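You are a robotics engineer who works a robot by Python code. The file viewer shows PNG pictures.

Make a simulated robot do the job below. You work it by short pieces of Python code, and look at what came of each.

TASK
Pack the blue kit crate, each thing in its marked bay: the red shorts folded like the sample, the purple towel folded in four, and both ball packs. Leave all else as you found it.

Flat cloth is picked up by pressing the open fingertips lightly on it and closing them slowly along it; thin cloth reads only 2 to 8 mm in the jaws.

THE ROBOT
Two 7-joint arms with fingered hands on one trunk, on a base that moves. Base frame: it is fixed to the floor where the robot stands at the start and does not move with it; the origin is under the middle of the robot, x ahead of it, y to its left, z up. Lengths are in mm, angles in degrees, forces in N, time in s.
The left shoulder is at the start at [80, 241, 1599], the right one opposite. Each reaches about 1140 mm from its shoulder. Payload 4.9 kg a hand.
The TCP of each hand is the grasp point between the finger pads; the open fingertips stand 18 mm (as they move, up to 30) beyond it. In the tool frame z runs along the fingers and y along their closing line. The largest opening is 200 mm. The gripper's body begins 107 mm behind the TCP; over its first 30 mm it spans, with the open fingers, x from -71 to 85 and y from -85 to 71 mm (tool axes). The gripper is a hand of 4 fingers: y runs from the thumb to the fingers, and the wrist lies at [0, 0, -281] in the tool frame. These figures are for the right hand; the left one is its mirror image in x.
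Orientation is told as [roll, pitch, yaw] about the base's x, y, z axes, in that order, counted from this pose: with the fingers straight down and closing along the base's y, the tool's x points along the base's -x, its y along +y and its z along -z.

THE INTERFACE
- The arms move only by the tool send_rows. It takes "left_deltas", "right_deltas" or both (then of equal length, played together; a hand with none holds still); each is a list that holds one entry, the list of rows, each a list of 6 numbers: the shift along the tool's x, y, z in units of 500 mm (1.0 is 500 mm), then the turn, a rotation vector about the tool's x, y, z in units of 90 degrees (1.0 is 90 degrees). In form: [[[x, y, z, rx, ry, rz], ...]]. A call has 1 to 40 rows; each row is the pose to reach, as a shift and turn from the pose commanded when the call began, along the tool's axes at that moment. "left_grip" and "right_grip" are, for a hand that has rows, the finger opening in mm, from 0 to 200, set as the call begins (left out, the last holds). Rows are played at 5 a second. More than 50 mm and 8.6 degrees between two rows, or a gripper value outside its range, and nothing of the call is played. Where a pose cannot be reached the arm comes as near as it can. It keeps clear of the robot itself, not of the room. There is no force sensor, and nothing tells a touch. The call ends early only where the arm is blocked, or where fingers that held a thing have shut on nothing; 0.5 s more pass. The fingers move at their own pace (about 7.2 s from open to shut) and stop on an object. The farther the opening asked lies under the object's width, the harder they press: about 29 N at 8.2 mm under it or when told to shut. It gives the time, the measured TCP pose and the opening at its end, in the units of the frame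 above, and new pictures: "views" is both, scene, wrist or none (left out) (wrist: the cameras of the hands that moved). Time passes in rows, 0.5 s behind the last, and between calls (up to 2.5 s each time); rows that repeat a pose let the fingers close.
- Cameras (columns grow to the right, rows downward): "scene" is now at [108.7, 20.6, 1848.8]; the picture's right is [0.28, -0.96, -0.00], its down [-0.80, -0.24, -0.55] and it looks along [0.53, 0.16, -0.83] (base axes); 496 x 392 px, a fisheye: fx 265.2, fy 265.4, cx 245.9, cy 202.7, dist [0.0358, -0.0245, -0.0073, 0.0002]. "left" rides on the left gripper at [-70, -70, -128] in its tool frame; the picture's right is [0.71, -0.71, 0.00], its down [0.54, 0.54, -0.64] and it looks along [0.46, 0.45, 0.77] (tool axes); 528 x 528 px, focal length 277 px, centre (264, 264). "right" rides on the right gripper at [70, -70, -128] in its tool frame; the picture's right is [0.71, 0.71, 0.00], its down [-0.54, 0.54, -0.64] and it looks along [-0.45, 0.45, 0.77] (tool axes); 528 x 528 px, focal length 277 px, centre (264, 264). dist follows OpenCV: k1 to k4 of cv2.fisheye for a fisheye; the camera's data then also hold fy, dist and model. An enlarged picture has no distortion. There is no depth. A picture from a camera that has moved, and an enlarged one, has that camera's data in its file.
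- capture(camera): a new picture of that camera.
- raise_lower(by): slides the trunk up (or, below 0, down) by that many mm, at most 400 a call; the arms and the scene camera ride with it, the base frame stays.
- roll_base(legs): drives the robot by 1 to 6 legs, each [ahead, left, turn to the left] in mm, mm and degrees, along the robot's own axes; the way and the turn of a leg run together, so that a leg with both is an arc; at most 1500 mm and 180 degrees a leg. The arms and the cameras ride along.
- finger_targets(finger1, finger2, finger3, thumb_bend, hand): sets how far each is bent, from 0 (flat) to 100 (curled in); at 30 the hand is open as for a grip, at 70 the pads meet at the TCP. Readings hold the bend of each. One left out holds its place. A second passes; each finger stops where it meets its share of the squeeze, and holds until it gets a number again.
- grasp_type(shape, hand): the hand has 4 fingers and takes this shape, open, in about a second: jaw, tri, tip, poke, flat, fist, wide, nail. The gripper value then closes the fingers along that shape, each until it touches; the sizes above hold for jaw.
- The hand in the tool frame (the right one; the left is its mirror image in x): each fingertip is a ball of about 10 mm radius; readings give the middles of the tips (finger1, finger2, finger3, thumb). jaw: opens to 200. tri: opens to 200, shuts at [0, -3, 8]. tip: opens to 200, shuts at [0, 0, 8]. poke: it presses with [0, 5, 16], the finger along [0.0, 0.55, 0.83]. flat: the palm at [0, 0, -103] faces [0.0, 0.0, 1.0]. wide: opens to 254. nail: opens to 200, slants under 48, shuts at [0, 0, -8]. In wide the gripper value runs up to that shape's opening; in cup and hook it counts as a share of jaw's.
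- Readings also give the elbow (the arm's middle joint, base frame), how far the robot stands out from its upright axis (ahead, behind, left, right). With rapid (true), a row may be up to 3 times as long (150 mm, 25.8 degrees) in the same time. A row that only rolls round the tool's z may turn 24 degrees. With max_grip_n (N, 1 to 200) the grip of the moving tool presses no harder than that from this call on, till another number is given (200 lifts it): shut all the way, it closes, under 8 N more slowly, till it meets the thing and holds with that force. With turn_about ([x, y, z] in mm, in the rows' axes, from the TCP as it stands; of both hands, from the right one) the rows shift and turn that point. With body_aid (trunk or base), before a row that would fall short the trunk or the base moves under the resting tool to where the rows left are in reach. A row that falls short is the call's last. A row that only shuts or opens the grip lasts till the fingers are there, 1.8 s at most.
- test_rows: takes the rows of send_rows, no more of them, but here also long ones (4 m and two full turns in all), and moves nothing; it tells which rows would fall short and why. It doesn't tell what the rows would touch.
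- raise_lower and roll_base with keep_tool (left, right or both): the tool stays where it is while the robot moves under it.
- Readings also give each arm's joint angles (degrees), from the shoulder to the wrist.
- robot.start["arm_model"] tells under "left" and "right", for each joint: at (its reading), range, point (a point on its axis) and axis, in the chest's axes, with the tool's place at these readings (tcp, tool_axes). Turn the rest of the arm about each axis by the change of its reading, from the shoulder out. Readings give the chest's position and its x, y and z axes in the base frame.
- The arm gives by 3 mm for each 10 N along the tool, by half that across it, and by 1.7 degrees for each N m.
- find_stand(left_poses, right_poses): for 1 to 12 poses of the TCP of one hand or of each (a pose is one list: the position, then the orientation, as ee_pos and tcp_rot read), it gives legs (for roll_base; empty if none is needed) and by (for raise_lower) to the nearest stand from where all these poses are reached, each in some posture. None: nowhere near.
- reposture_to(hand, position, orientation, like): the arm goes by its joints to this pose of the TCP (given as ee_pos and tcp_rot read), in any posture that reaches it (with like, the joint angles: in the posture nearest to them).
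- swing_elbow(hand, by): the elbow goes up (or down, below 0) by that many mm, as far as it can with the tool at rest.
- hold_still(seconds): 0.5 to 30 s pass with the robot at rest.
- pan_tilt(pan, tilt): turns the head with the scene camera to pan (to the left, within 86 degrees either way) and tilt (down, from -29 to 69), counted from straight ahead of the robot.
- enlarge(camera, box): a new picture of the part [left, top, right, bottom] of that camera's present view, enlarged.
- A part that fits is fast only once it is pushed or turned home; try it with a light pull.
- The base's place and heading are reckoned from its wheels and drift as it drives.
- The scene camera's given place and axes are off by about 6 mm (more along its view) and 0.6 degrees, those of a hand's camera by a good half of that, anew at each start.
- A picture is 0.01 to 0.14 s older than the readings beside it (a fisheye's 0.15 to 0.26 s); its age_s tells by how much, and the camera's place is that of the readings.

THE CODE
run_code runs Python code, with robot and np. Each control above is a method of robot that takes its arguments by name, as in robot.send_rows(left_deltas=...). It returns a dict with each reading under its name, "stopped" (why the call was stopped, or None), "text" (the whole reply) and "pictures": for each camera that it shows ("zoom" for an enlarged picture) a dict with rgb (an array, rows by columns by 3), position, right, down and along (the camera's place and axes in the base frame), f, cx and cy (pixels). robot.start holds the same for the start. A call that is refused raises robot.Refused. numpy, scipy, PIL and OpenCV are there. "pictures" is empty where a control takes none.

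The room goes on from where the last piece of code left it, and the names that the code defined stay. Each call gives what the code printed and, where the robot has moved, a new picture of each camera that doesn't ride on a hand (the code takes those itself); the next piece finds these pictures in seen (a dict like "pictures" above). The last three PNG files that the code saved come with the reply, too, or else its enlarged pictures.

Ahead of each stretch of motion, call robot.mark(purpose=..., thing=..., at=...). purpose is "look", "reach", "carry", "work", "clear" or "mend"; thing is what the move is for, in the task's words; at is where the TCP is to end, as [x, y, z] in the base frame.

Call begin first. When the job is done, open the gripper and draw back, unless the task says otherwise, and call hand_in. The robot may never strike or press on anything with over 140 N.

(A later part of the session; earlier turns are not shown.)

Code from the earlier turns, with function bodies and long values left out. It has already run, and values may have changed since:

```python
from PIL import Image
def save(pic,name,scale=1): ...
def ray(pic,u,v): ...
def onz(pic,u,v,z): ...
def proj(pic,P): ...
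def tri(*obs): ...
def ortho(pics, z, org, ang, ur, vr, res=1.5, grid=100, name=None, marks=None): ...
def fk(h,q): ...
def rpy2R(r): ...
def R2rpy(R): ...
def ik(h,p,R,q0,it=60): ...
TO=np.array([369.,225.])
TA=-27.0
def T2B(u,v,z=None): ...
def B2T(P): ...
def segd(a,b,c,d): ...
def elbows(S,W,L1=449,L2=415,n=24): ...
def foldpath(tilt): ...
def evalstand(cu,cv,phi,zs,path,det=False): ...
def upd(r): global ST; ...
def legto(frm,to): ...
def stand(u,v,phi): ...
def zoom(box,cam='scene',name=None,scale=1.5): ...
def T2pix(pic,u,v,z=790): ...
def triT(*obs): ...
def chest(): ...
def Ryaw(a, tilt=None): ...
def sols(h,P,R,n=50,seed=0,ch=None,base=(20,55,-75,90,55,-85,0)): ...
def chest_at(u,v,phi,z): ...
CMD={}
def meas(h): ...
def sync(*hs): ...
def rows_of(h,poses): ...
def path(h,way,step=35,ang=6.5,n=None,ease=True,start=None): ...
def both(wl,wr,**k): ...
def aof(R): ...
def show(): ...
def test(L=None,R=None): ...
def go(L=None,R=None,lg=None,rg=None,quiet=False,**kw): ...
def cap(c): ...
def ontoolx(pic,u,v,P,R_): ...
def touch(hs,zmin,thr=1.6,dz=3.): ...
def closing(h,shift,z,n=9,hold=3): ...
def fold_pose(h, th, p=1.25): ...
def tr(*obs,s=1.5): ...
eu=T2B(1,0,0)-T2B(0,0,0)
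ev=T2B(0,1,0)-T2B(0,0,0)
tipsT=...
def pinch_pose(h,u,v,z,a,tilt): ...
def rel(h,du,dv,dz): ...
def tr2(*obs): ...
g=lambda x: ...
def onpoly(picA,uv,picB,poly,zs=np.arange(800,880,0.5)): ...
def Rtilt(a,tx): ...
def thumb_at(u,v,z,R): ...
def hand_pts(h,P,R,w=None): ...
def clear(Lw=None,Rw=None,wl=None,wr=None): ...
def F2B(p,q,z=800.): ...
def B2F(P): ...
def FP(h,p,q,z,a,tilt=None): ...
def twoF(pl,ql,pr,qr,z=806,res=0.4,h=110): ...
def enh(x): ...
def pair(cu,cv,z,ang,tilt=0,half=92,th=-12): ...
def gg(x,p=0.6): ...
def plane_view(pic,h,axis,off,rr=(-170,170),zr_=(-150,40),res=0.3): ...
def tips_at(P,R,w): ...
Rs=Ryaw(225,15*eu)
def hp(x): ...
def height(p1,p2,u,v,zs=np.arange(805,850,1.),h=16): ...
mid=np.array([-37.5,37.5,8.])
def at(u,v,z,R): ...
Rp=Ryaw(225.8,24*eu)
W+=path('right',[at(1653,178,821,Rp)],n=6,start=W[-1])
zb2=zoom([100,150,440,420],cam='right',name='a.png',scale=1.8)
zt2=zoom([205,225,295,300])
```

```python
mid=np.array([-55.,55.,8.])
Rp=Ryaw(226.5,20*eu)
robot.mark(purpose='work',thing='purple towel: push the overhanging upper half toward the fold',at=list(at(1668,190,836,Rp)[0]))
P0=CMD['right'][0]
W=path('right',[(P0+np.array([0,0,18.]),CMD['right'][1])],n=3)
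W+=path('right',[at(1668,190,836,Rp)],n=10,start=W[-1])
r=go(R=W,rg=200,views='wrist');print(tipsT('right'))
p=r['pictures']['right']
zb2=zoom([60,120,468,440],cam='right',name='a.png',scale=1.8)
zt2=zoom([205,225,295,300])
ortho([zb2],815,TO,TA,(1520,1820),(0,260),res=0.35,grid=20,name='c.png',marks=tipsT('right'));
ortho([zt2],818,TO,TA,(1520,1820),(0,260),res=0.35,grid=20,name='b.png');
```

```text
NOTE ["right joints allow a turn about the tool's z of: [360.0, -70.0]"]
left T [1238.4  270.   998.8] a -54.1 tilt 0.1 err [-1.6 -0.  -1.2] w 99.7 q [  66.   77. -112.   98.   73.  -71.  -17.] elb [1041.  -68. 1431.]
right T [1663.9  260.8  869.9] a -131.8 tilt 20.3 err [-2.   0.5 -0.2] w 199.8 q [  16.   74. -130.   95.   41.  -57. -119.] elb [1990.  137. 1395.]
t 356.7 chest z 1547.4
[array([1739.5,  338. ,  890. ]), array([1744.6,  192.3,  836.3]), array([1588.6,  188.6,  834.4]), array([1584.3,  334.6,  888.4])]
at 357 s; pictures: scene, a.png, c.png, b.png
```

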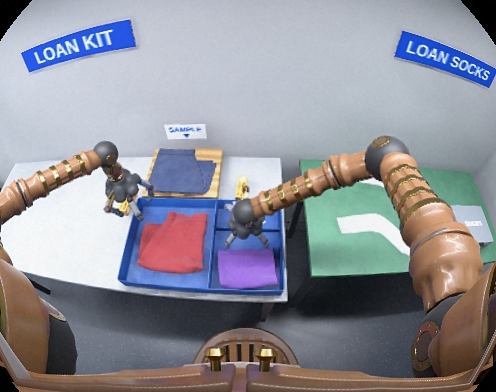

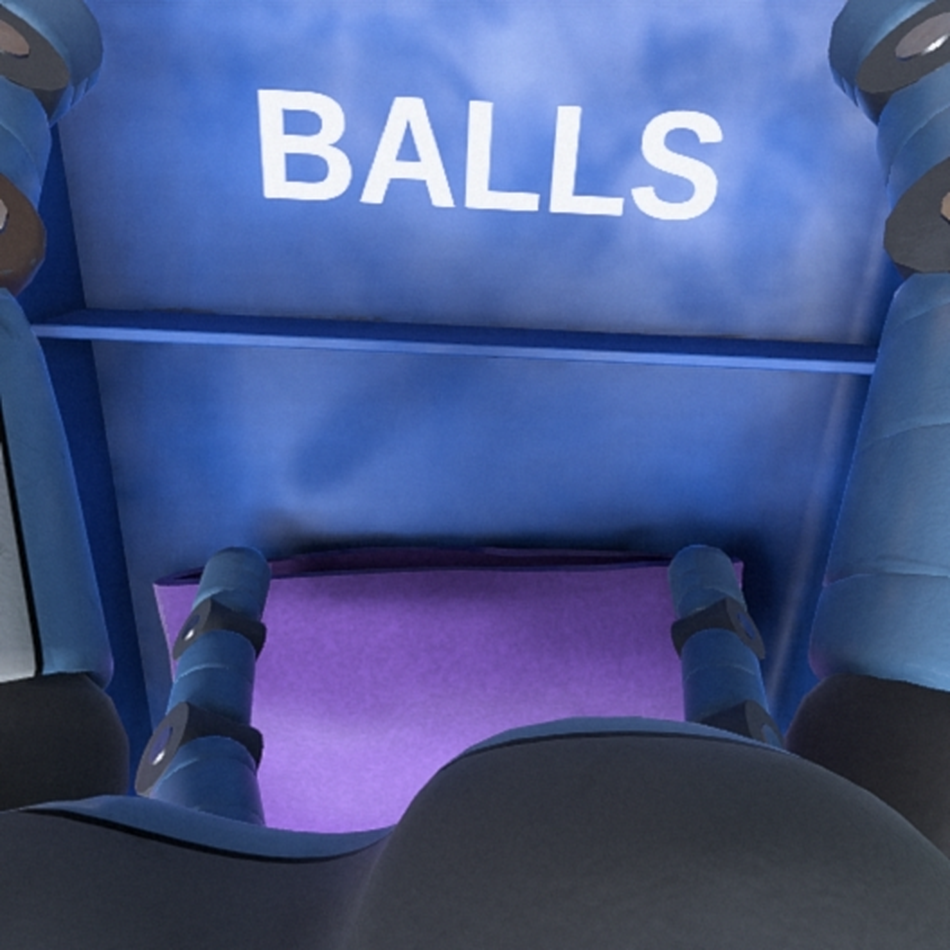

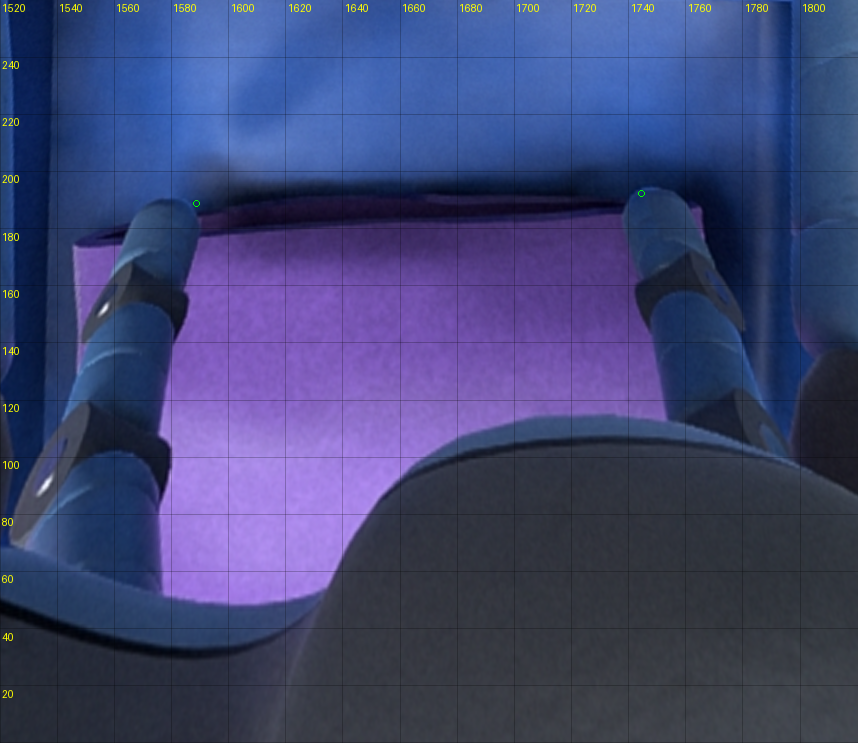

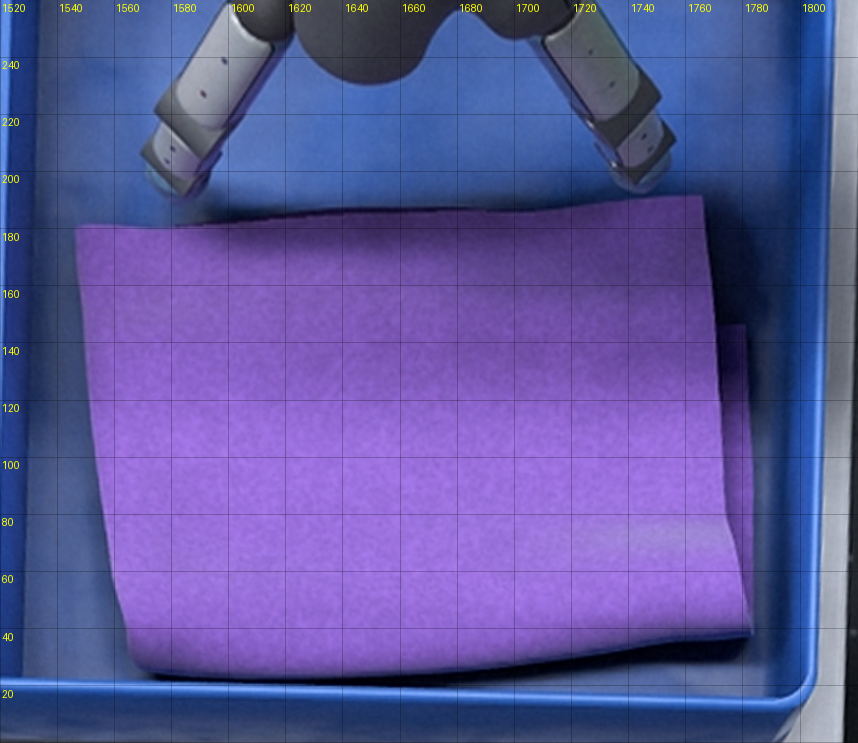

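```python
e2=np.cos(np.radians(2.6))*eu+np.sin(np.radians(2.6))*ev
Rp=Ryaw(227.6,20*e2+0.2*ev)
robot.mark(purpose='work',thing='purple towel: push the overhanging upper half toward the fold',at=list(at(1669,150,821,Rp)[0]))
W=path('right',[at(1669,179,834,Rp),at(1669,177,821,Rp)],n=5)
W+=path('right',[at(1669,151,821,Rp)],n=6,start=W[-1])
r=go(R=W);print(tipsT('right'))
def look_towel(z=815):
    global zb2,zt2
    zb2=zoom([60,120,468,440],cam='right',name='a.png',scale=1.8)
    zt2=zoom([205,225,295,300],name='c.png',scale=2)
    ortho([zt2],818,TO,TA,(1520,1820),(0,260),res=0.35,grid=20,name='b.png');
look_towel()
```

```text
NOTE ["right joints allow a turn about the tool's z of: [360.0, -70.0]"]
left T [1238.2  269.9  998.7] a -54.1 tilt 0.1 err [-1.8 -0.1 -1.3] w 99.7 q [  66.   77. -112.   98.   73.  -70.  -17.] elb [1041.  -68. 1431.]
right T [1663.7  221.7  855.2] a -130.7 tilt 20.0 err [-2.2  0.4  0.1] w 199.8 q [  17.   72. -132.   98.   36.  -58. -116.] elb [1995.  130. 1379.]
t 359.4 chest z 1547.4
[array([1737.8,  300.5,  874.4]), array([1745.6,  154.7,  821.3]), array([1589.8,  149.1,  821.6]), array([1582.7,  293.8,  873.9])]
at 359 s; pictures: scene, a.png, c.png, b.png
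```

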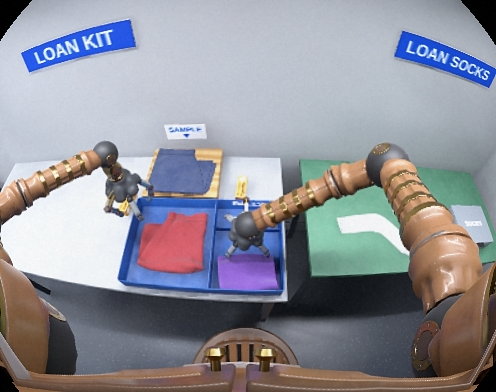

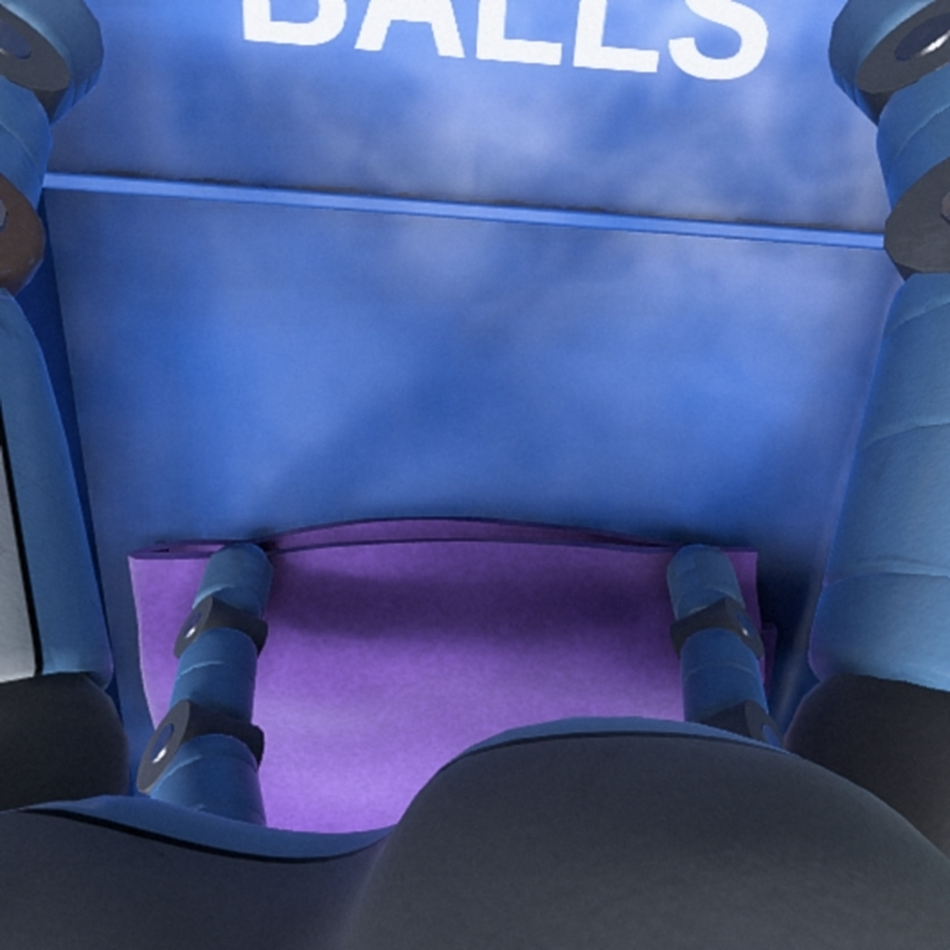

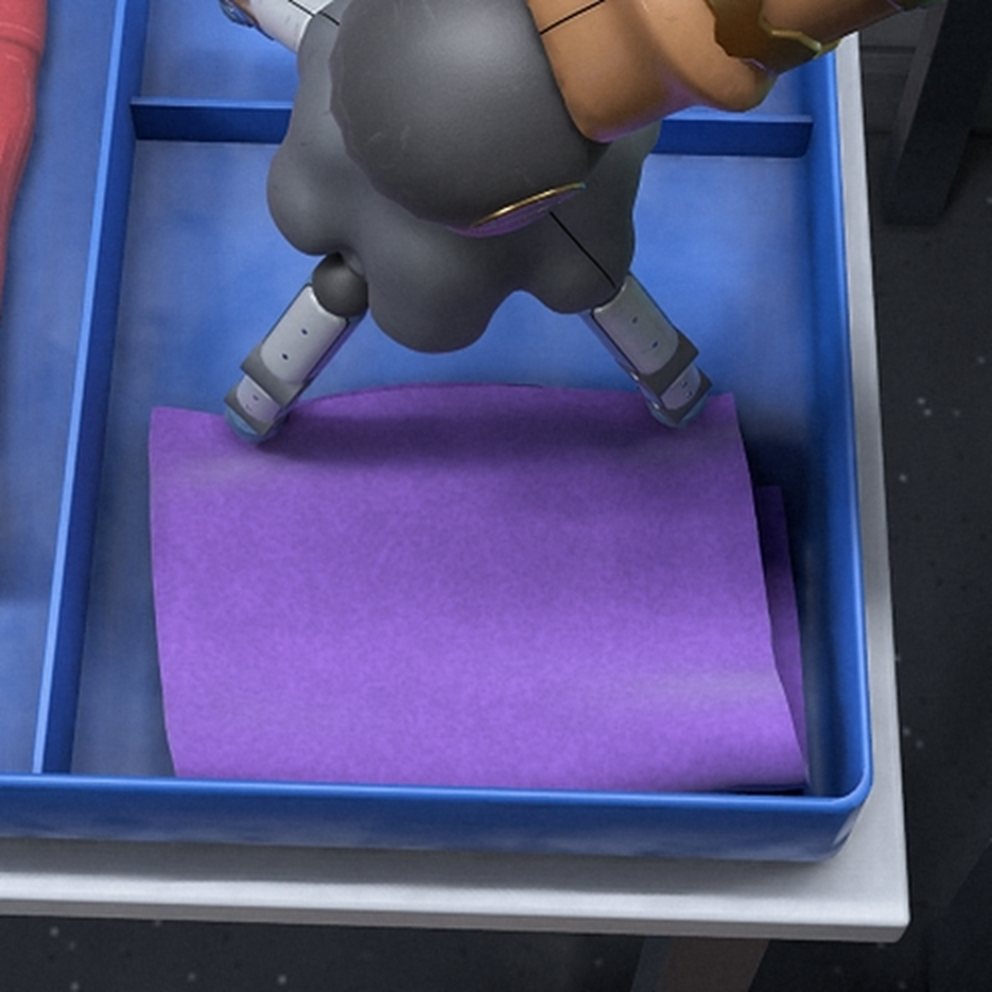

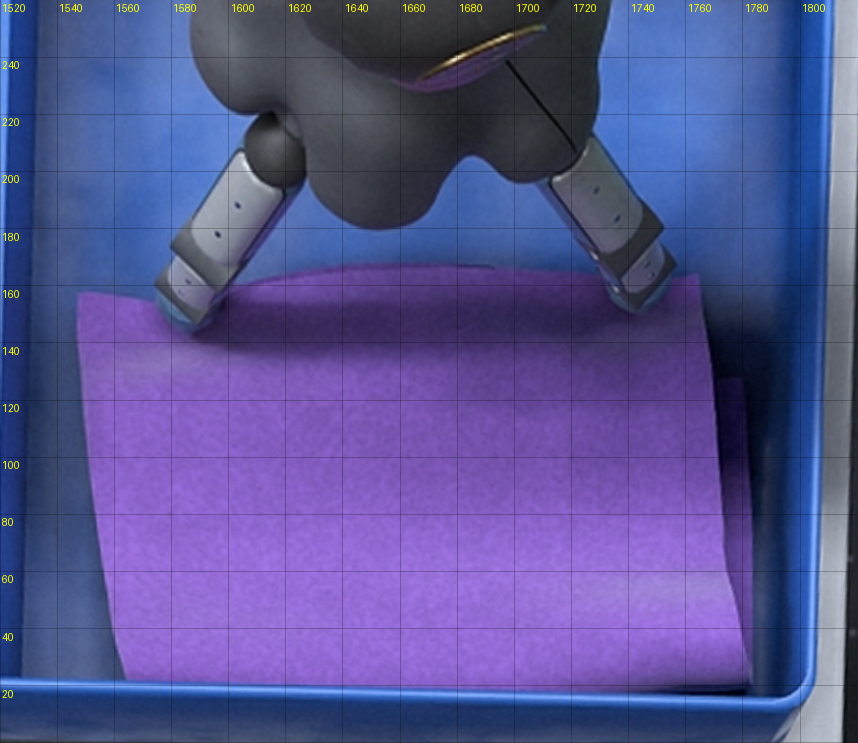

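```python
W=path('right',[at(1670,129,821,Rp)],n=6)
r=go(R=W);print(tipsT('right'))
look_towel()
```

```text
NOTE ["right joints allow a turn about the tool's z of: [360.0, -70.0]"]
left T [1238.2  270.   998.7] a -54.1 tilt 0.1 err [-1.8 -0.  -1.3] w 99.7 q [  66.   77. -112.   98.   73.  -70.  -17.] elb [1041.  -68. 1431.]
right T [1664.5  199.8  855.3] a -130.7 tilt 20.1 err [-2.4  0.6  0.2] w 199.4 q [  18.   71. -133.  101.   34.  -60. -114.] elb [1998.  128. 1375.]
t 361.0 chest z 1547.4
[array([1738.5,  278.7,  874.7]), array([1746.4,  133. ,  821.3]), array([1590.7,  127.3,  821.5]), array([1583.4,  271.9,  874.2])]
at 361 s; pictures: scene, a.png, c.png, b.png
```

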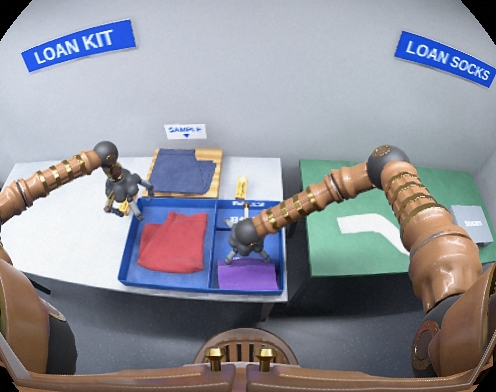

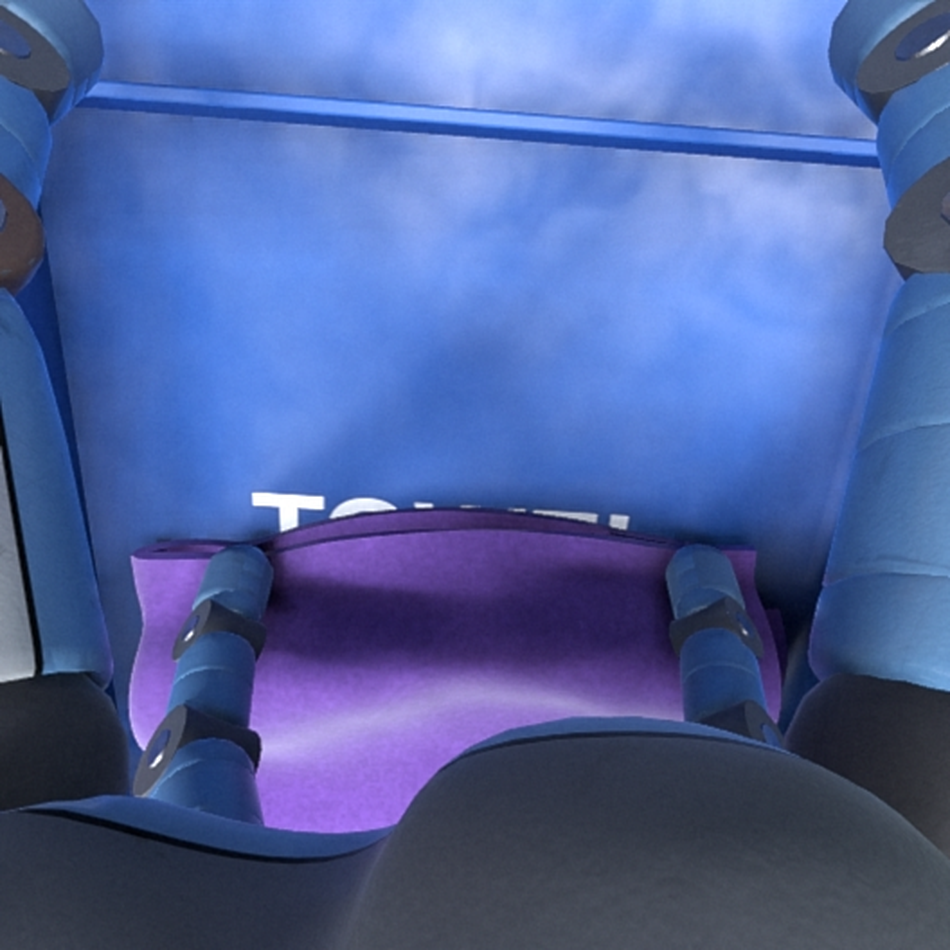

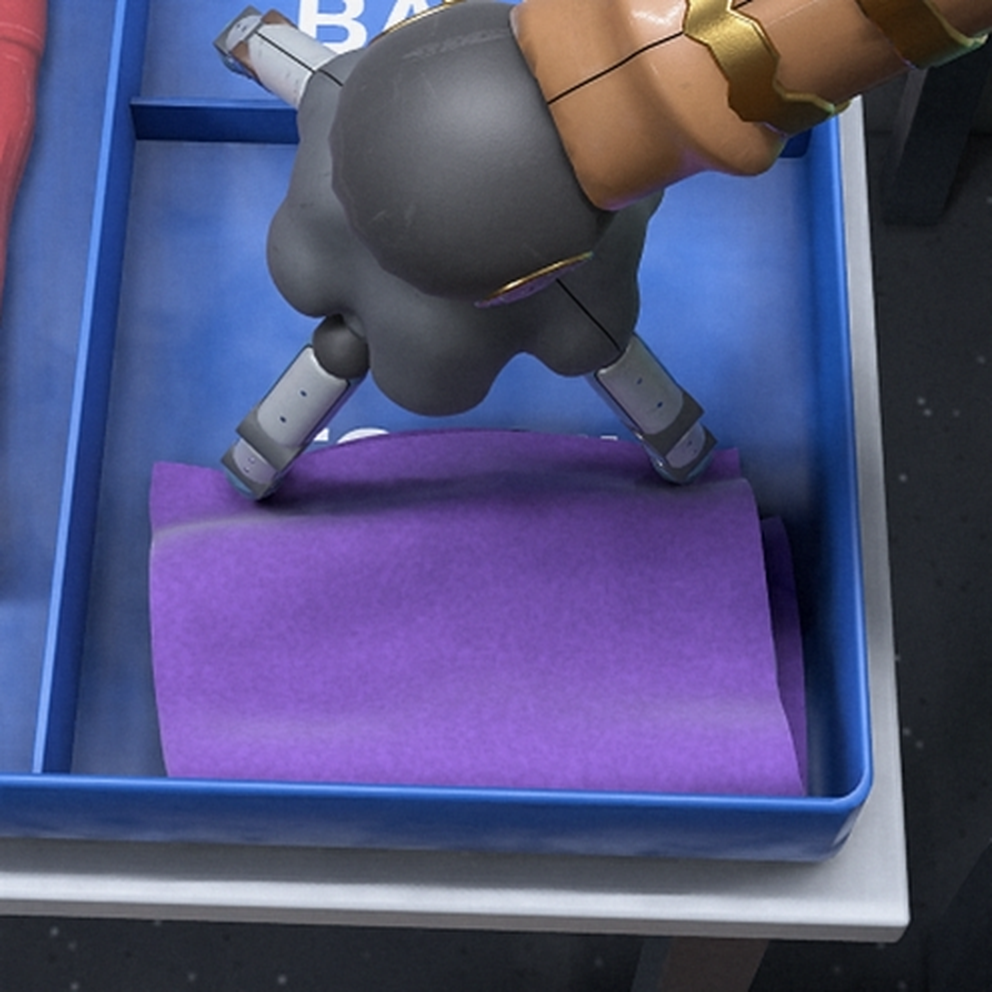

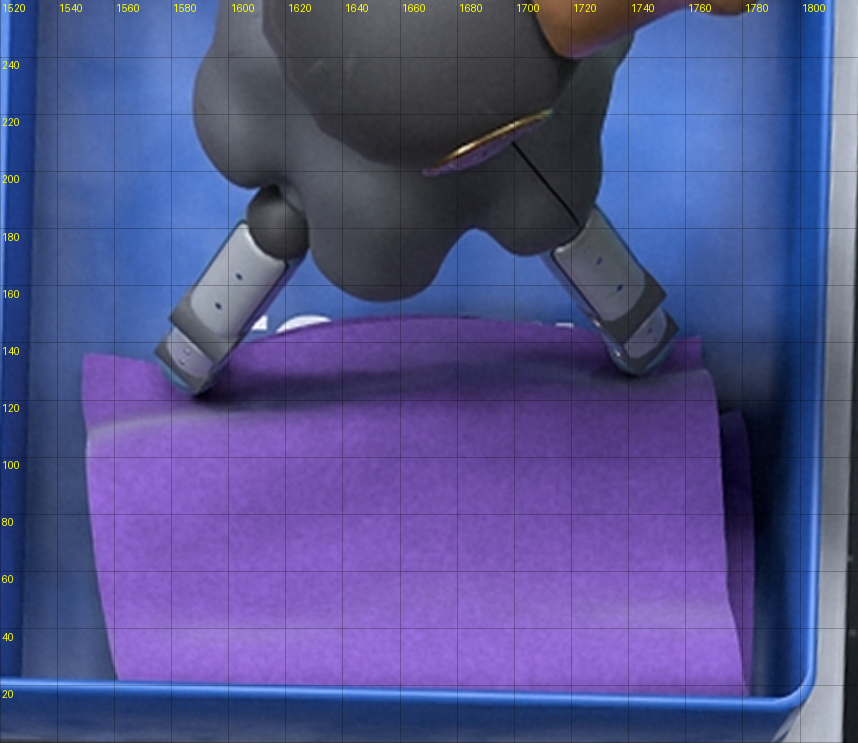

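```python
q1=zoom([255,252,290,287]);q2=zoom([340,290,420,400],cam='right');q3=zoom([100,290,200,400],cam='right')
Image.fromarray(gg(q1['rgb'],0.55)).resize((900,900),Image.LANCZOS).save('a.png')
Image.fromarray(np.hstack([gg(q3['rgb'],0.55),gg(q2['rgb'],0.55)])).resize((1600,800),Image.LANCZOS).save('b.png')
```

```text
at 361 s; pictures: a.png, b.png
```

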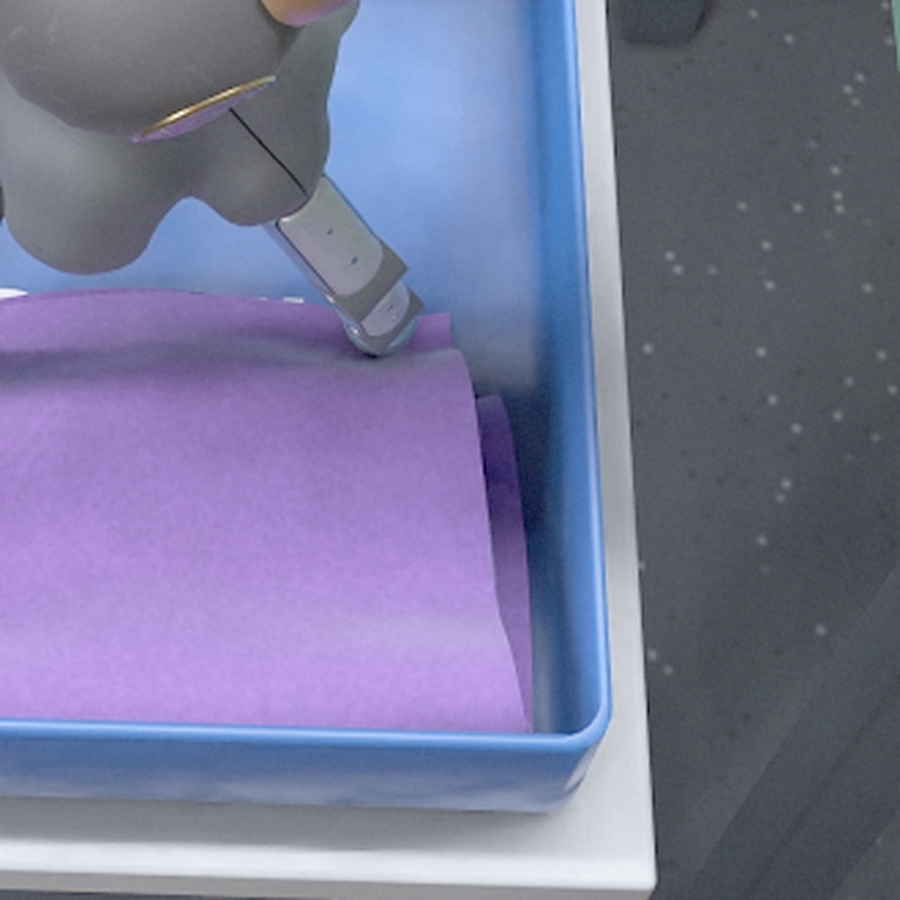

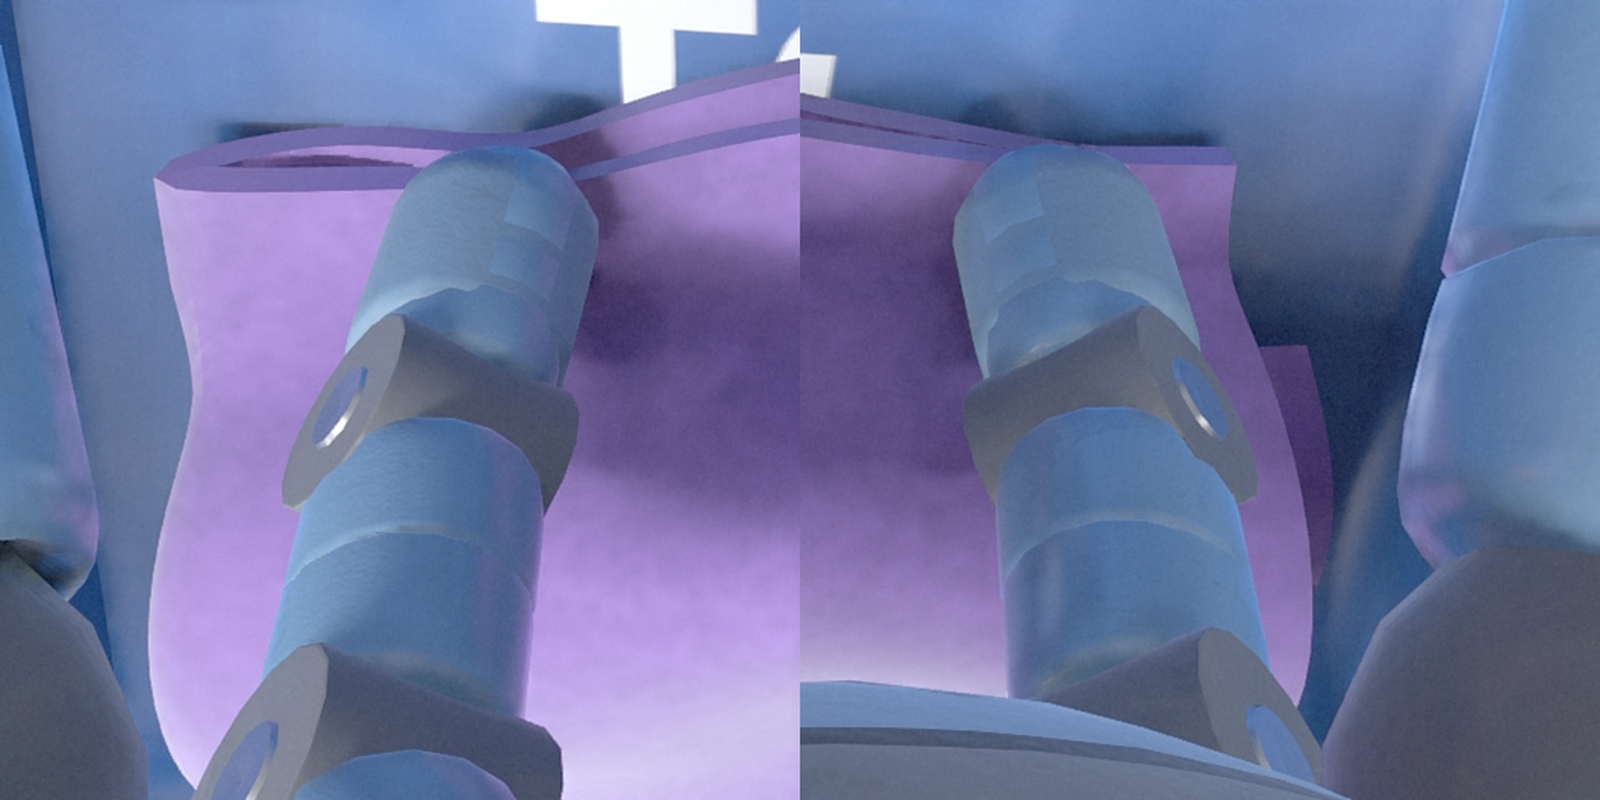

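```python
print('low corner',tr2((q1,499*496/900,396*496/900),(q2,507*.66,346*.66)),'top corner',tr2((q1,450*496/900,314*496/900),(q2,436*.66,162*.66)))
robot.mark(purpose='work',thing='purple towel: draw it back to the middle of its bay',at=list(at(1669,205,821,Rp)[0]))
W=path('right',[at(1669,200,821,Rp)],n=12)
r=go(R=W);print(tipsT('right'))
look_towel()
```

```text
low corner (array([1778.6,  117.2,  812.8]), [1.1, 1.1]) top corner (array([1764.7,  142.2,  815.5]), [1.3, 1.3])
NOTE ["right joints allow a turn about the tool's z of: [360.0, -70.0]"]
left T [1238.3  270.   998.7] a -54.1 tilt 0.1 err [-1.7 -0.  -1.3] w 99.7 q [  66.   77. -112.   98.   73.  -71.  -17.] elb [1041.  -68. 1431.]
right T [1663.8  270.6  855.2] a -130.8 tilt 19.9 err [-2.1  0.4  0.1] w 199.8 q [  16.   73. -131.   92.   41.  -54. -121.] elb [1985.  136. 1389.]
t 363.9 chest z 1547.4
[array([1737.9,  349.5,  874.4]), array([1742.9,  203.5,  821.3]), array([1589.9,  198. ,  821.5]), array([1582.7,  342.8,  873.7])]
at 364 s; pictures: scene, a.png, c.png, b.png
```

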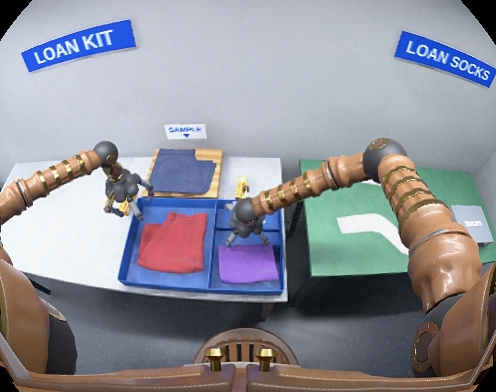

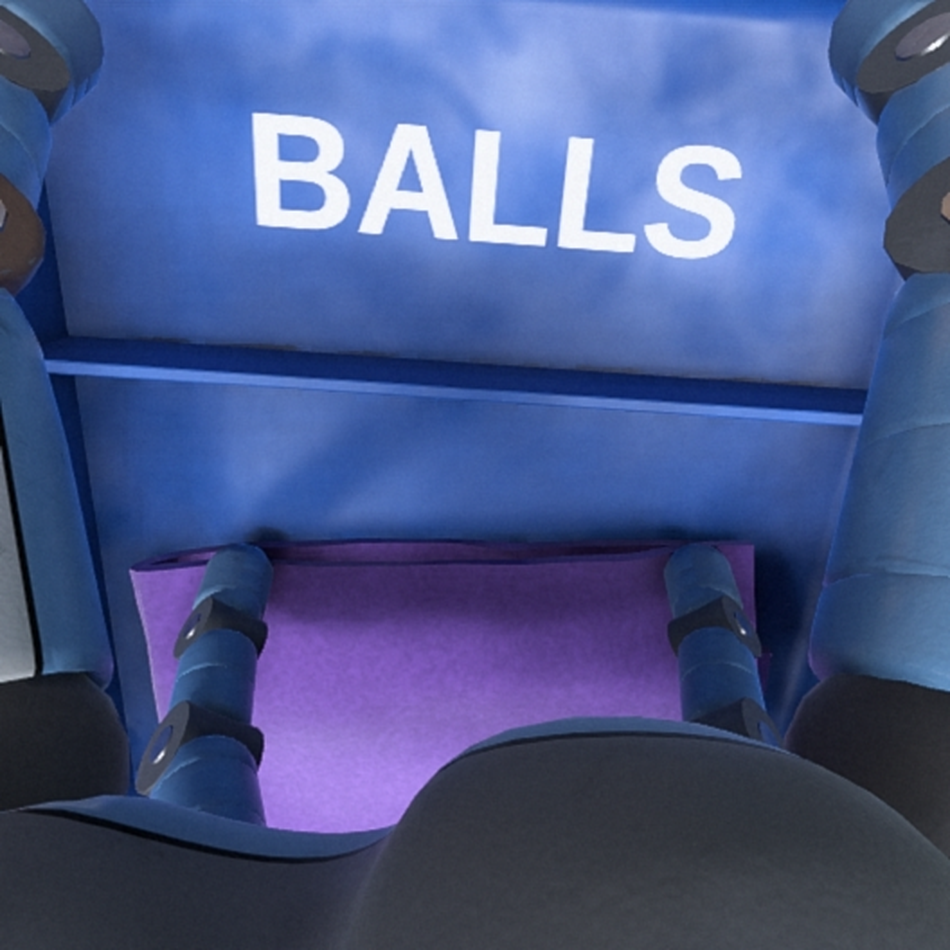

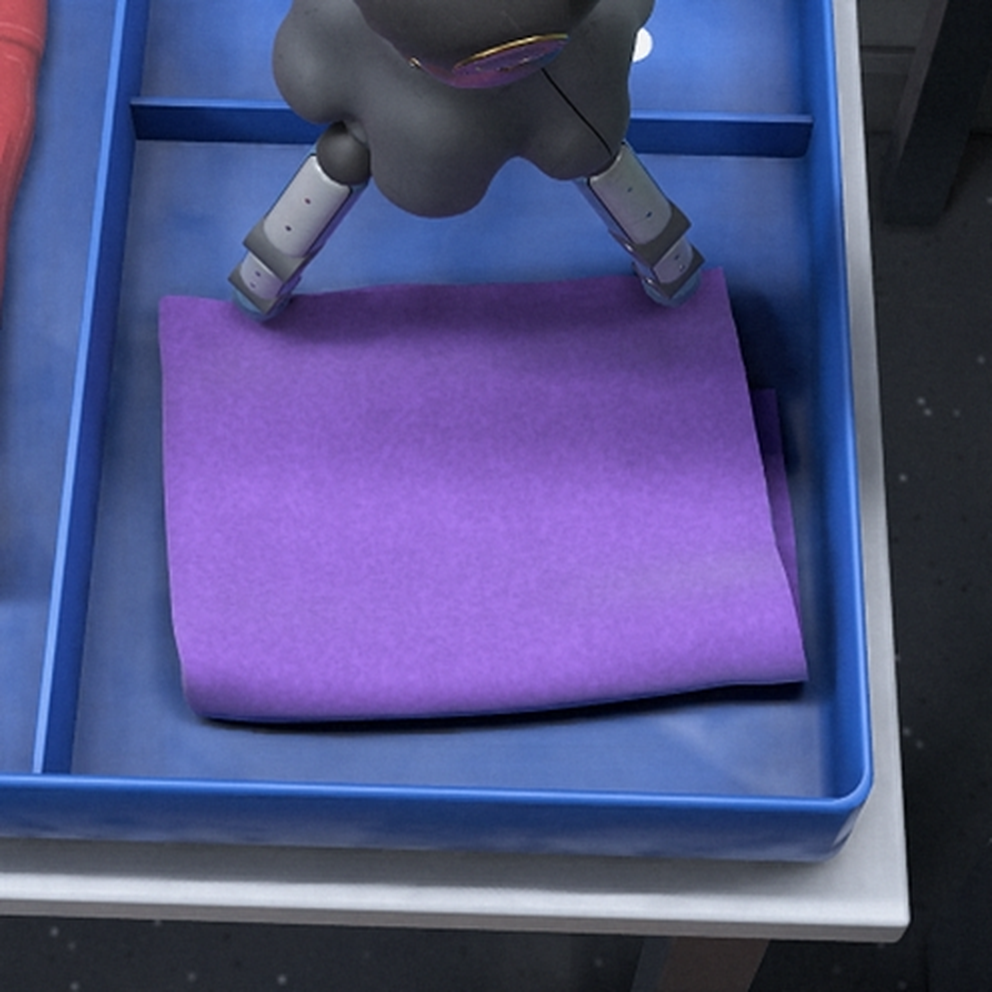

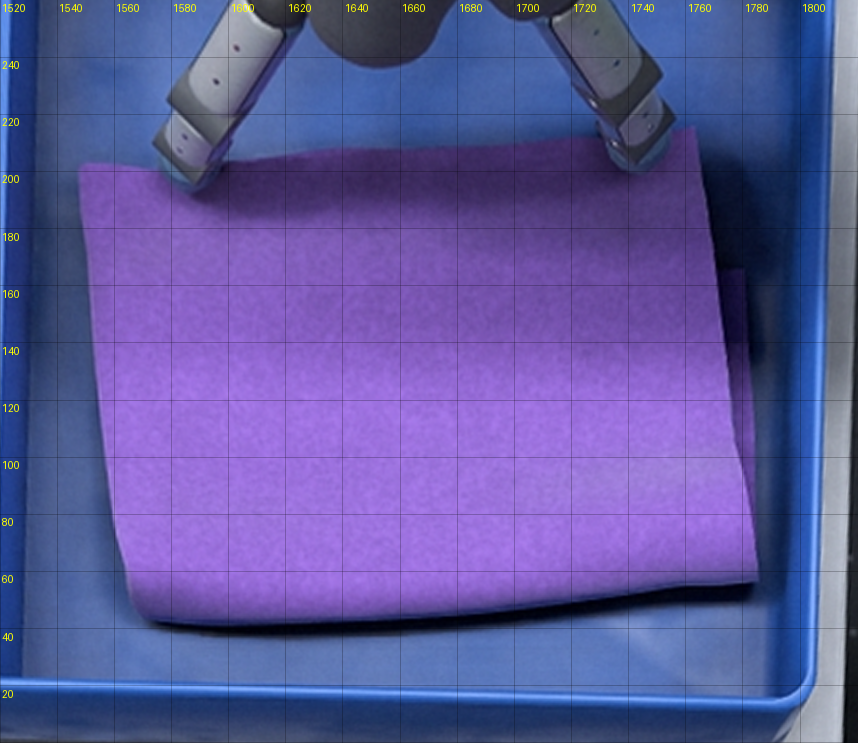

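```python
robot.mark(purpose='mend',thing='purple towel: even its edges against the divider',at=list(at(1666,183,827.5,Rp)[0]))
W=path('right',[at(1669,200,838,Rp),at(1669,185,847,Rp),at(1669,110,847,Rp),at(1669,92,840,Rp),at(1669,90,827.5,Rp)],n=12)
W+=path('right',[at(1665,168,827.5,Rp)],n=12,start=W[-1])
r=go(R=W);print(tipsT('right'))
def look_towel():
    global zb2,zt2
    zb2=zoom([60,120,468,440],cam='right',name='a.png',scale=1.8)
    zt2=zoom([205,215,295,290],name='c.png',scale=2)
    ortho([zt2],818,TO,TA,(1520,1820),(40,300),res=0.35,grid=20,name='b.png');
look_towel()
```

```text
NOTE ["right joints allow a turn about the tool's z of: [360.0, -70.0]"]
left T [1238.2  270.   998.7] a -54.1 tilt 0.1 err [-1.8 -0.  -1.3] w 99.7 q [  66.   77. -112.   98.   73.  -71.  -17.] elb [1041.  -68. 1431.]
right T [1659.4  237.9  862.6] a -130.8 tilt 19.8 err [-2.5 -0.4  1. ] w 199.8 q [  16.   73. -131.   97.   39.  -57. -118.] elb [1988.  135. 1389.]
t 369.2 chest z 1547.4
[array([1733.5,  316.7,  881.6]), array([1739.8,  171.1,  829.8]), array([1585.7,  164.5,  828.6]), array([1578.4,  310.1,  881. ])]
at 369 s; pictures: scene, a.png, c.png, b.png
```

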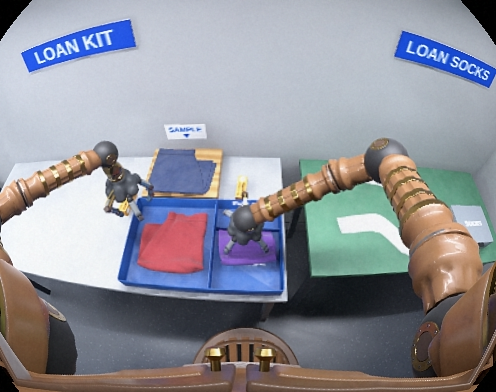

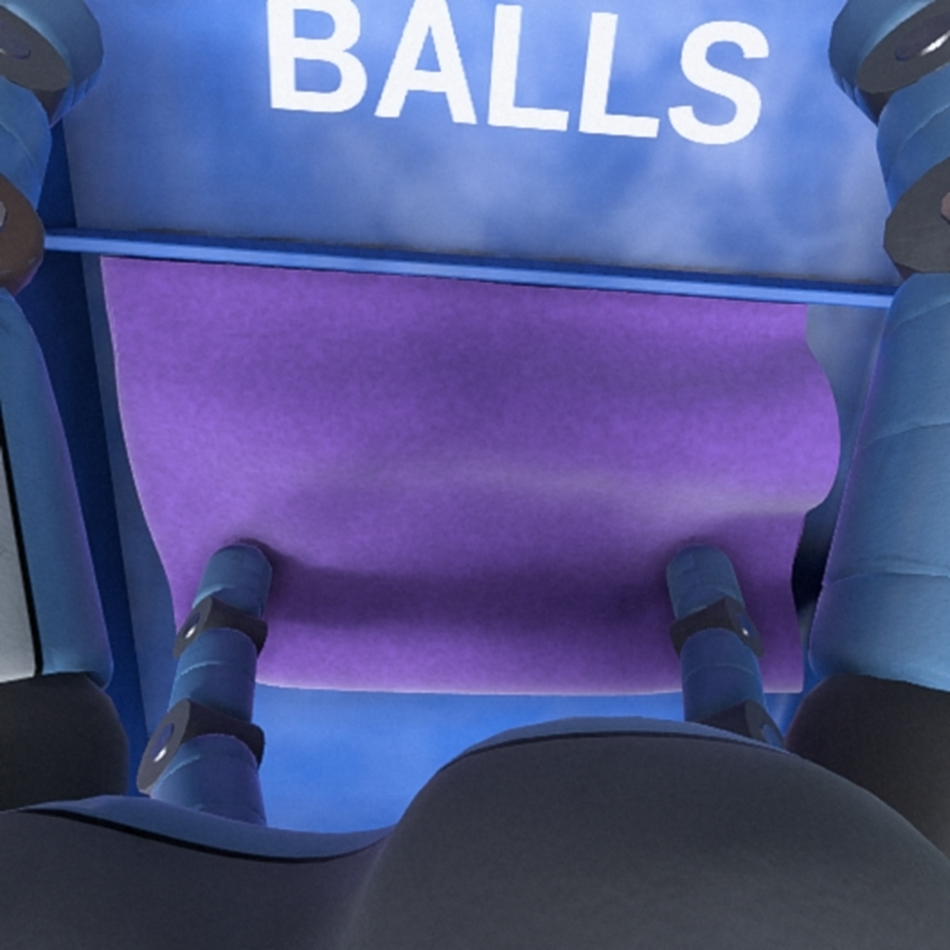

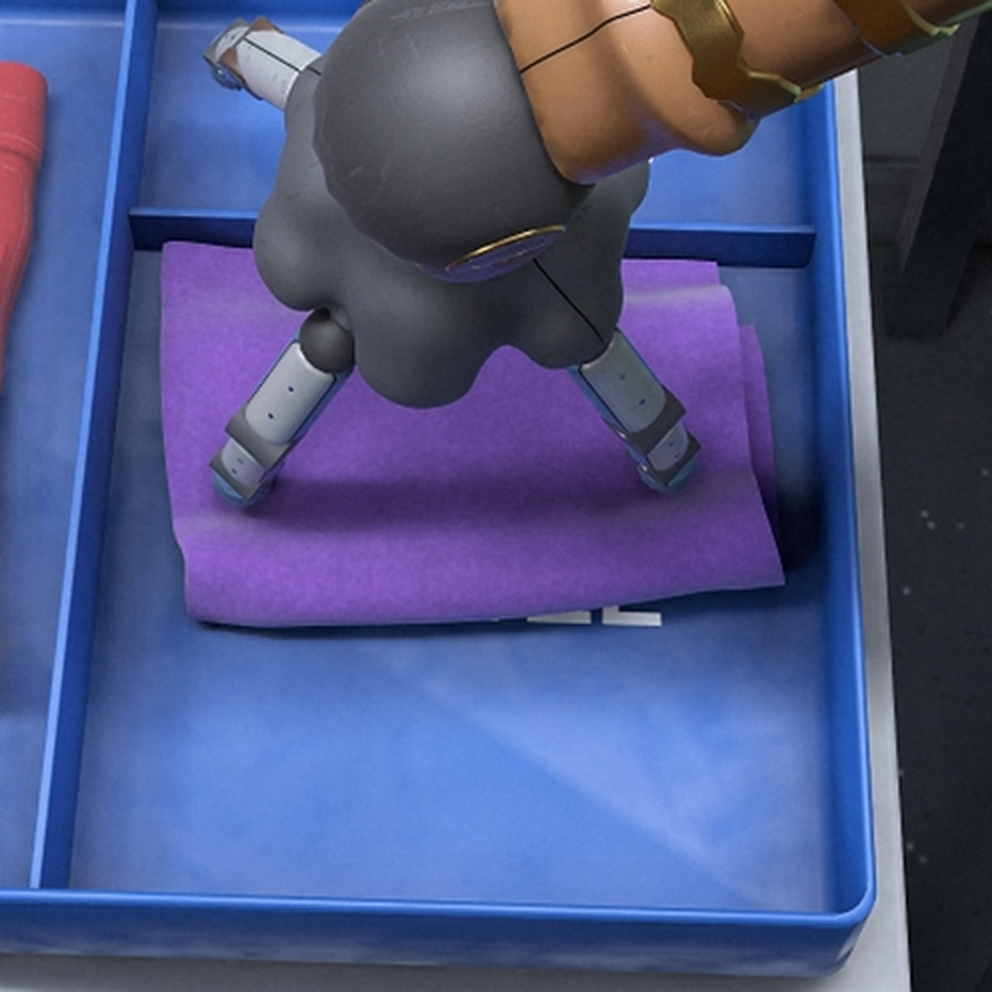

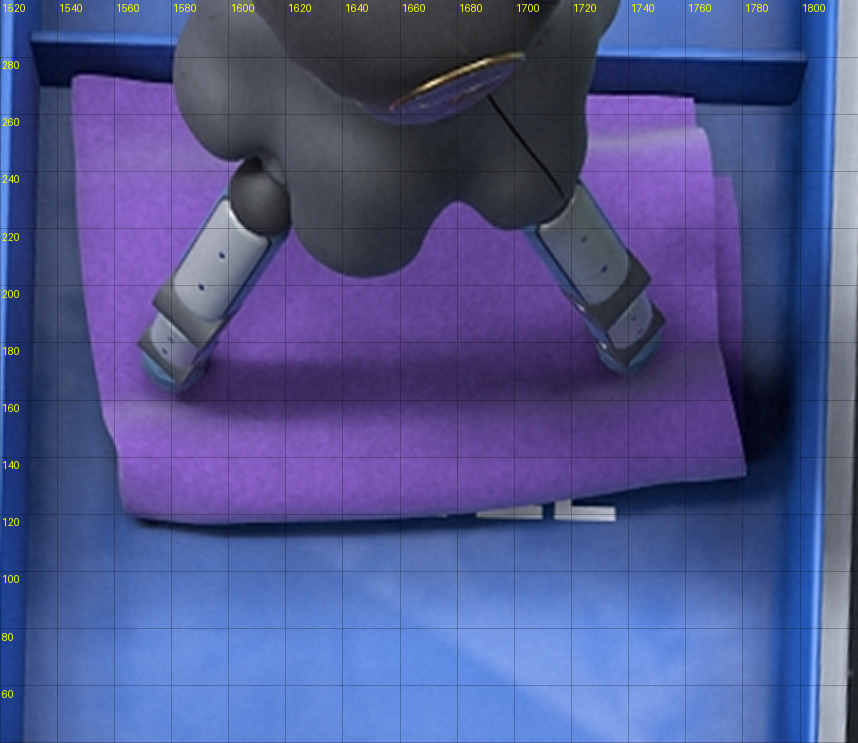

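```python
W=path('right',[at(1666,190,827.5,Rp)],n=6)
r=go(R=W);print(tipsT('right'))
look_towel()
```

```text
NOTE ["right joints allow a turn about the tool's z of: [360.0, -70.0]"]
left T [1238.2  269.9  998.7] a -54.1 tilt 0.1 err [-1.8 -0.1 -1.3] w 99.7 q [  66.   77. -112.   98.   73.  -71.  -17.] elb [1041.  -68. 1431.]
right T [1659.8  260.3  862.1] a -130.8 tilt 19.8 err [-3.1  0.   0.5] w 199.8 q [  16.   73. -131.   94.   41.  -55. -120.] elb [1985.  137. 1393.]
t 370.7 chest z 1547.4
[array([1734. ,  339.2,  881.1]), array([1740.3,  193.6,  829.3]), array([1586.3,  187.3,  827.5]), array([1578.8,  332.6,  880.5])]
at 371 s; pictures: scene, a.png, c.png, b.png
```

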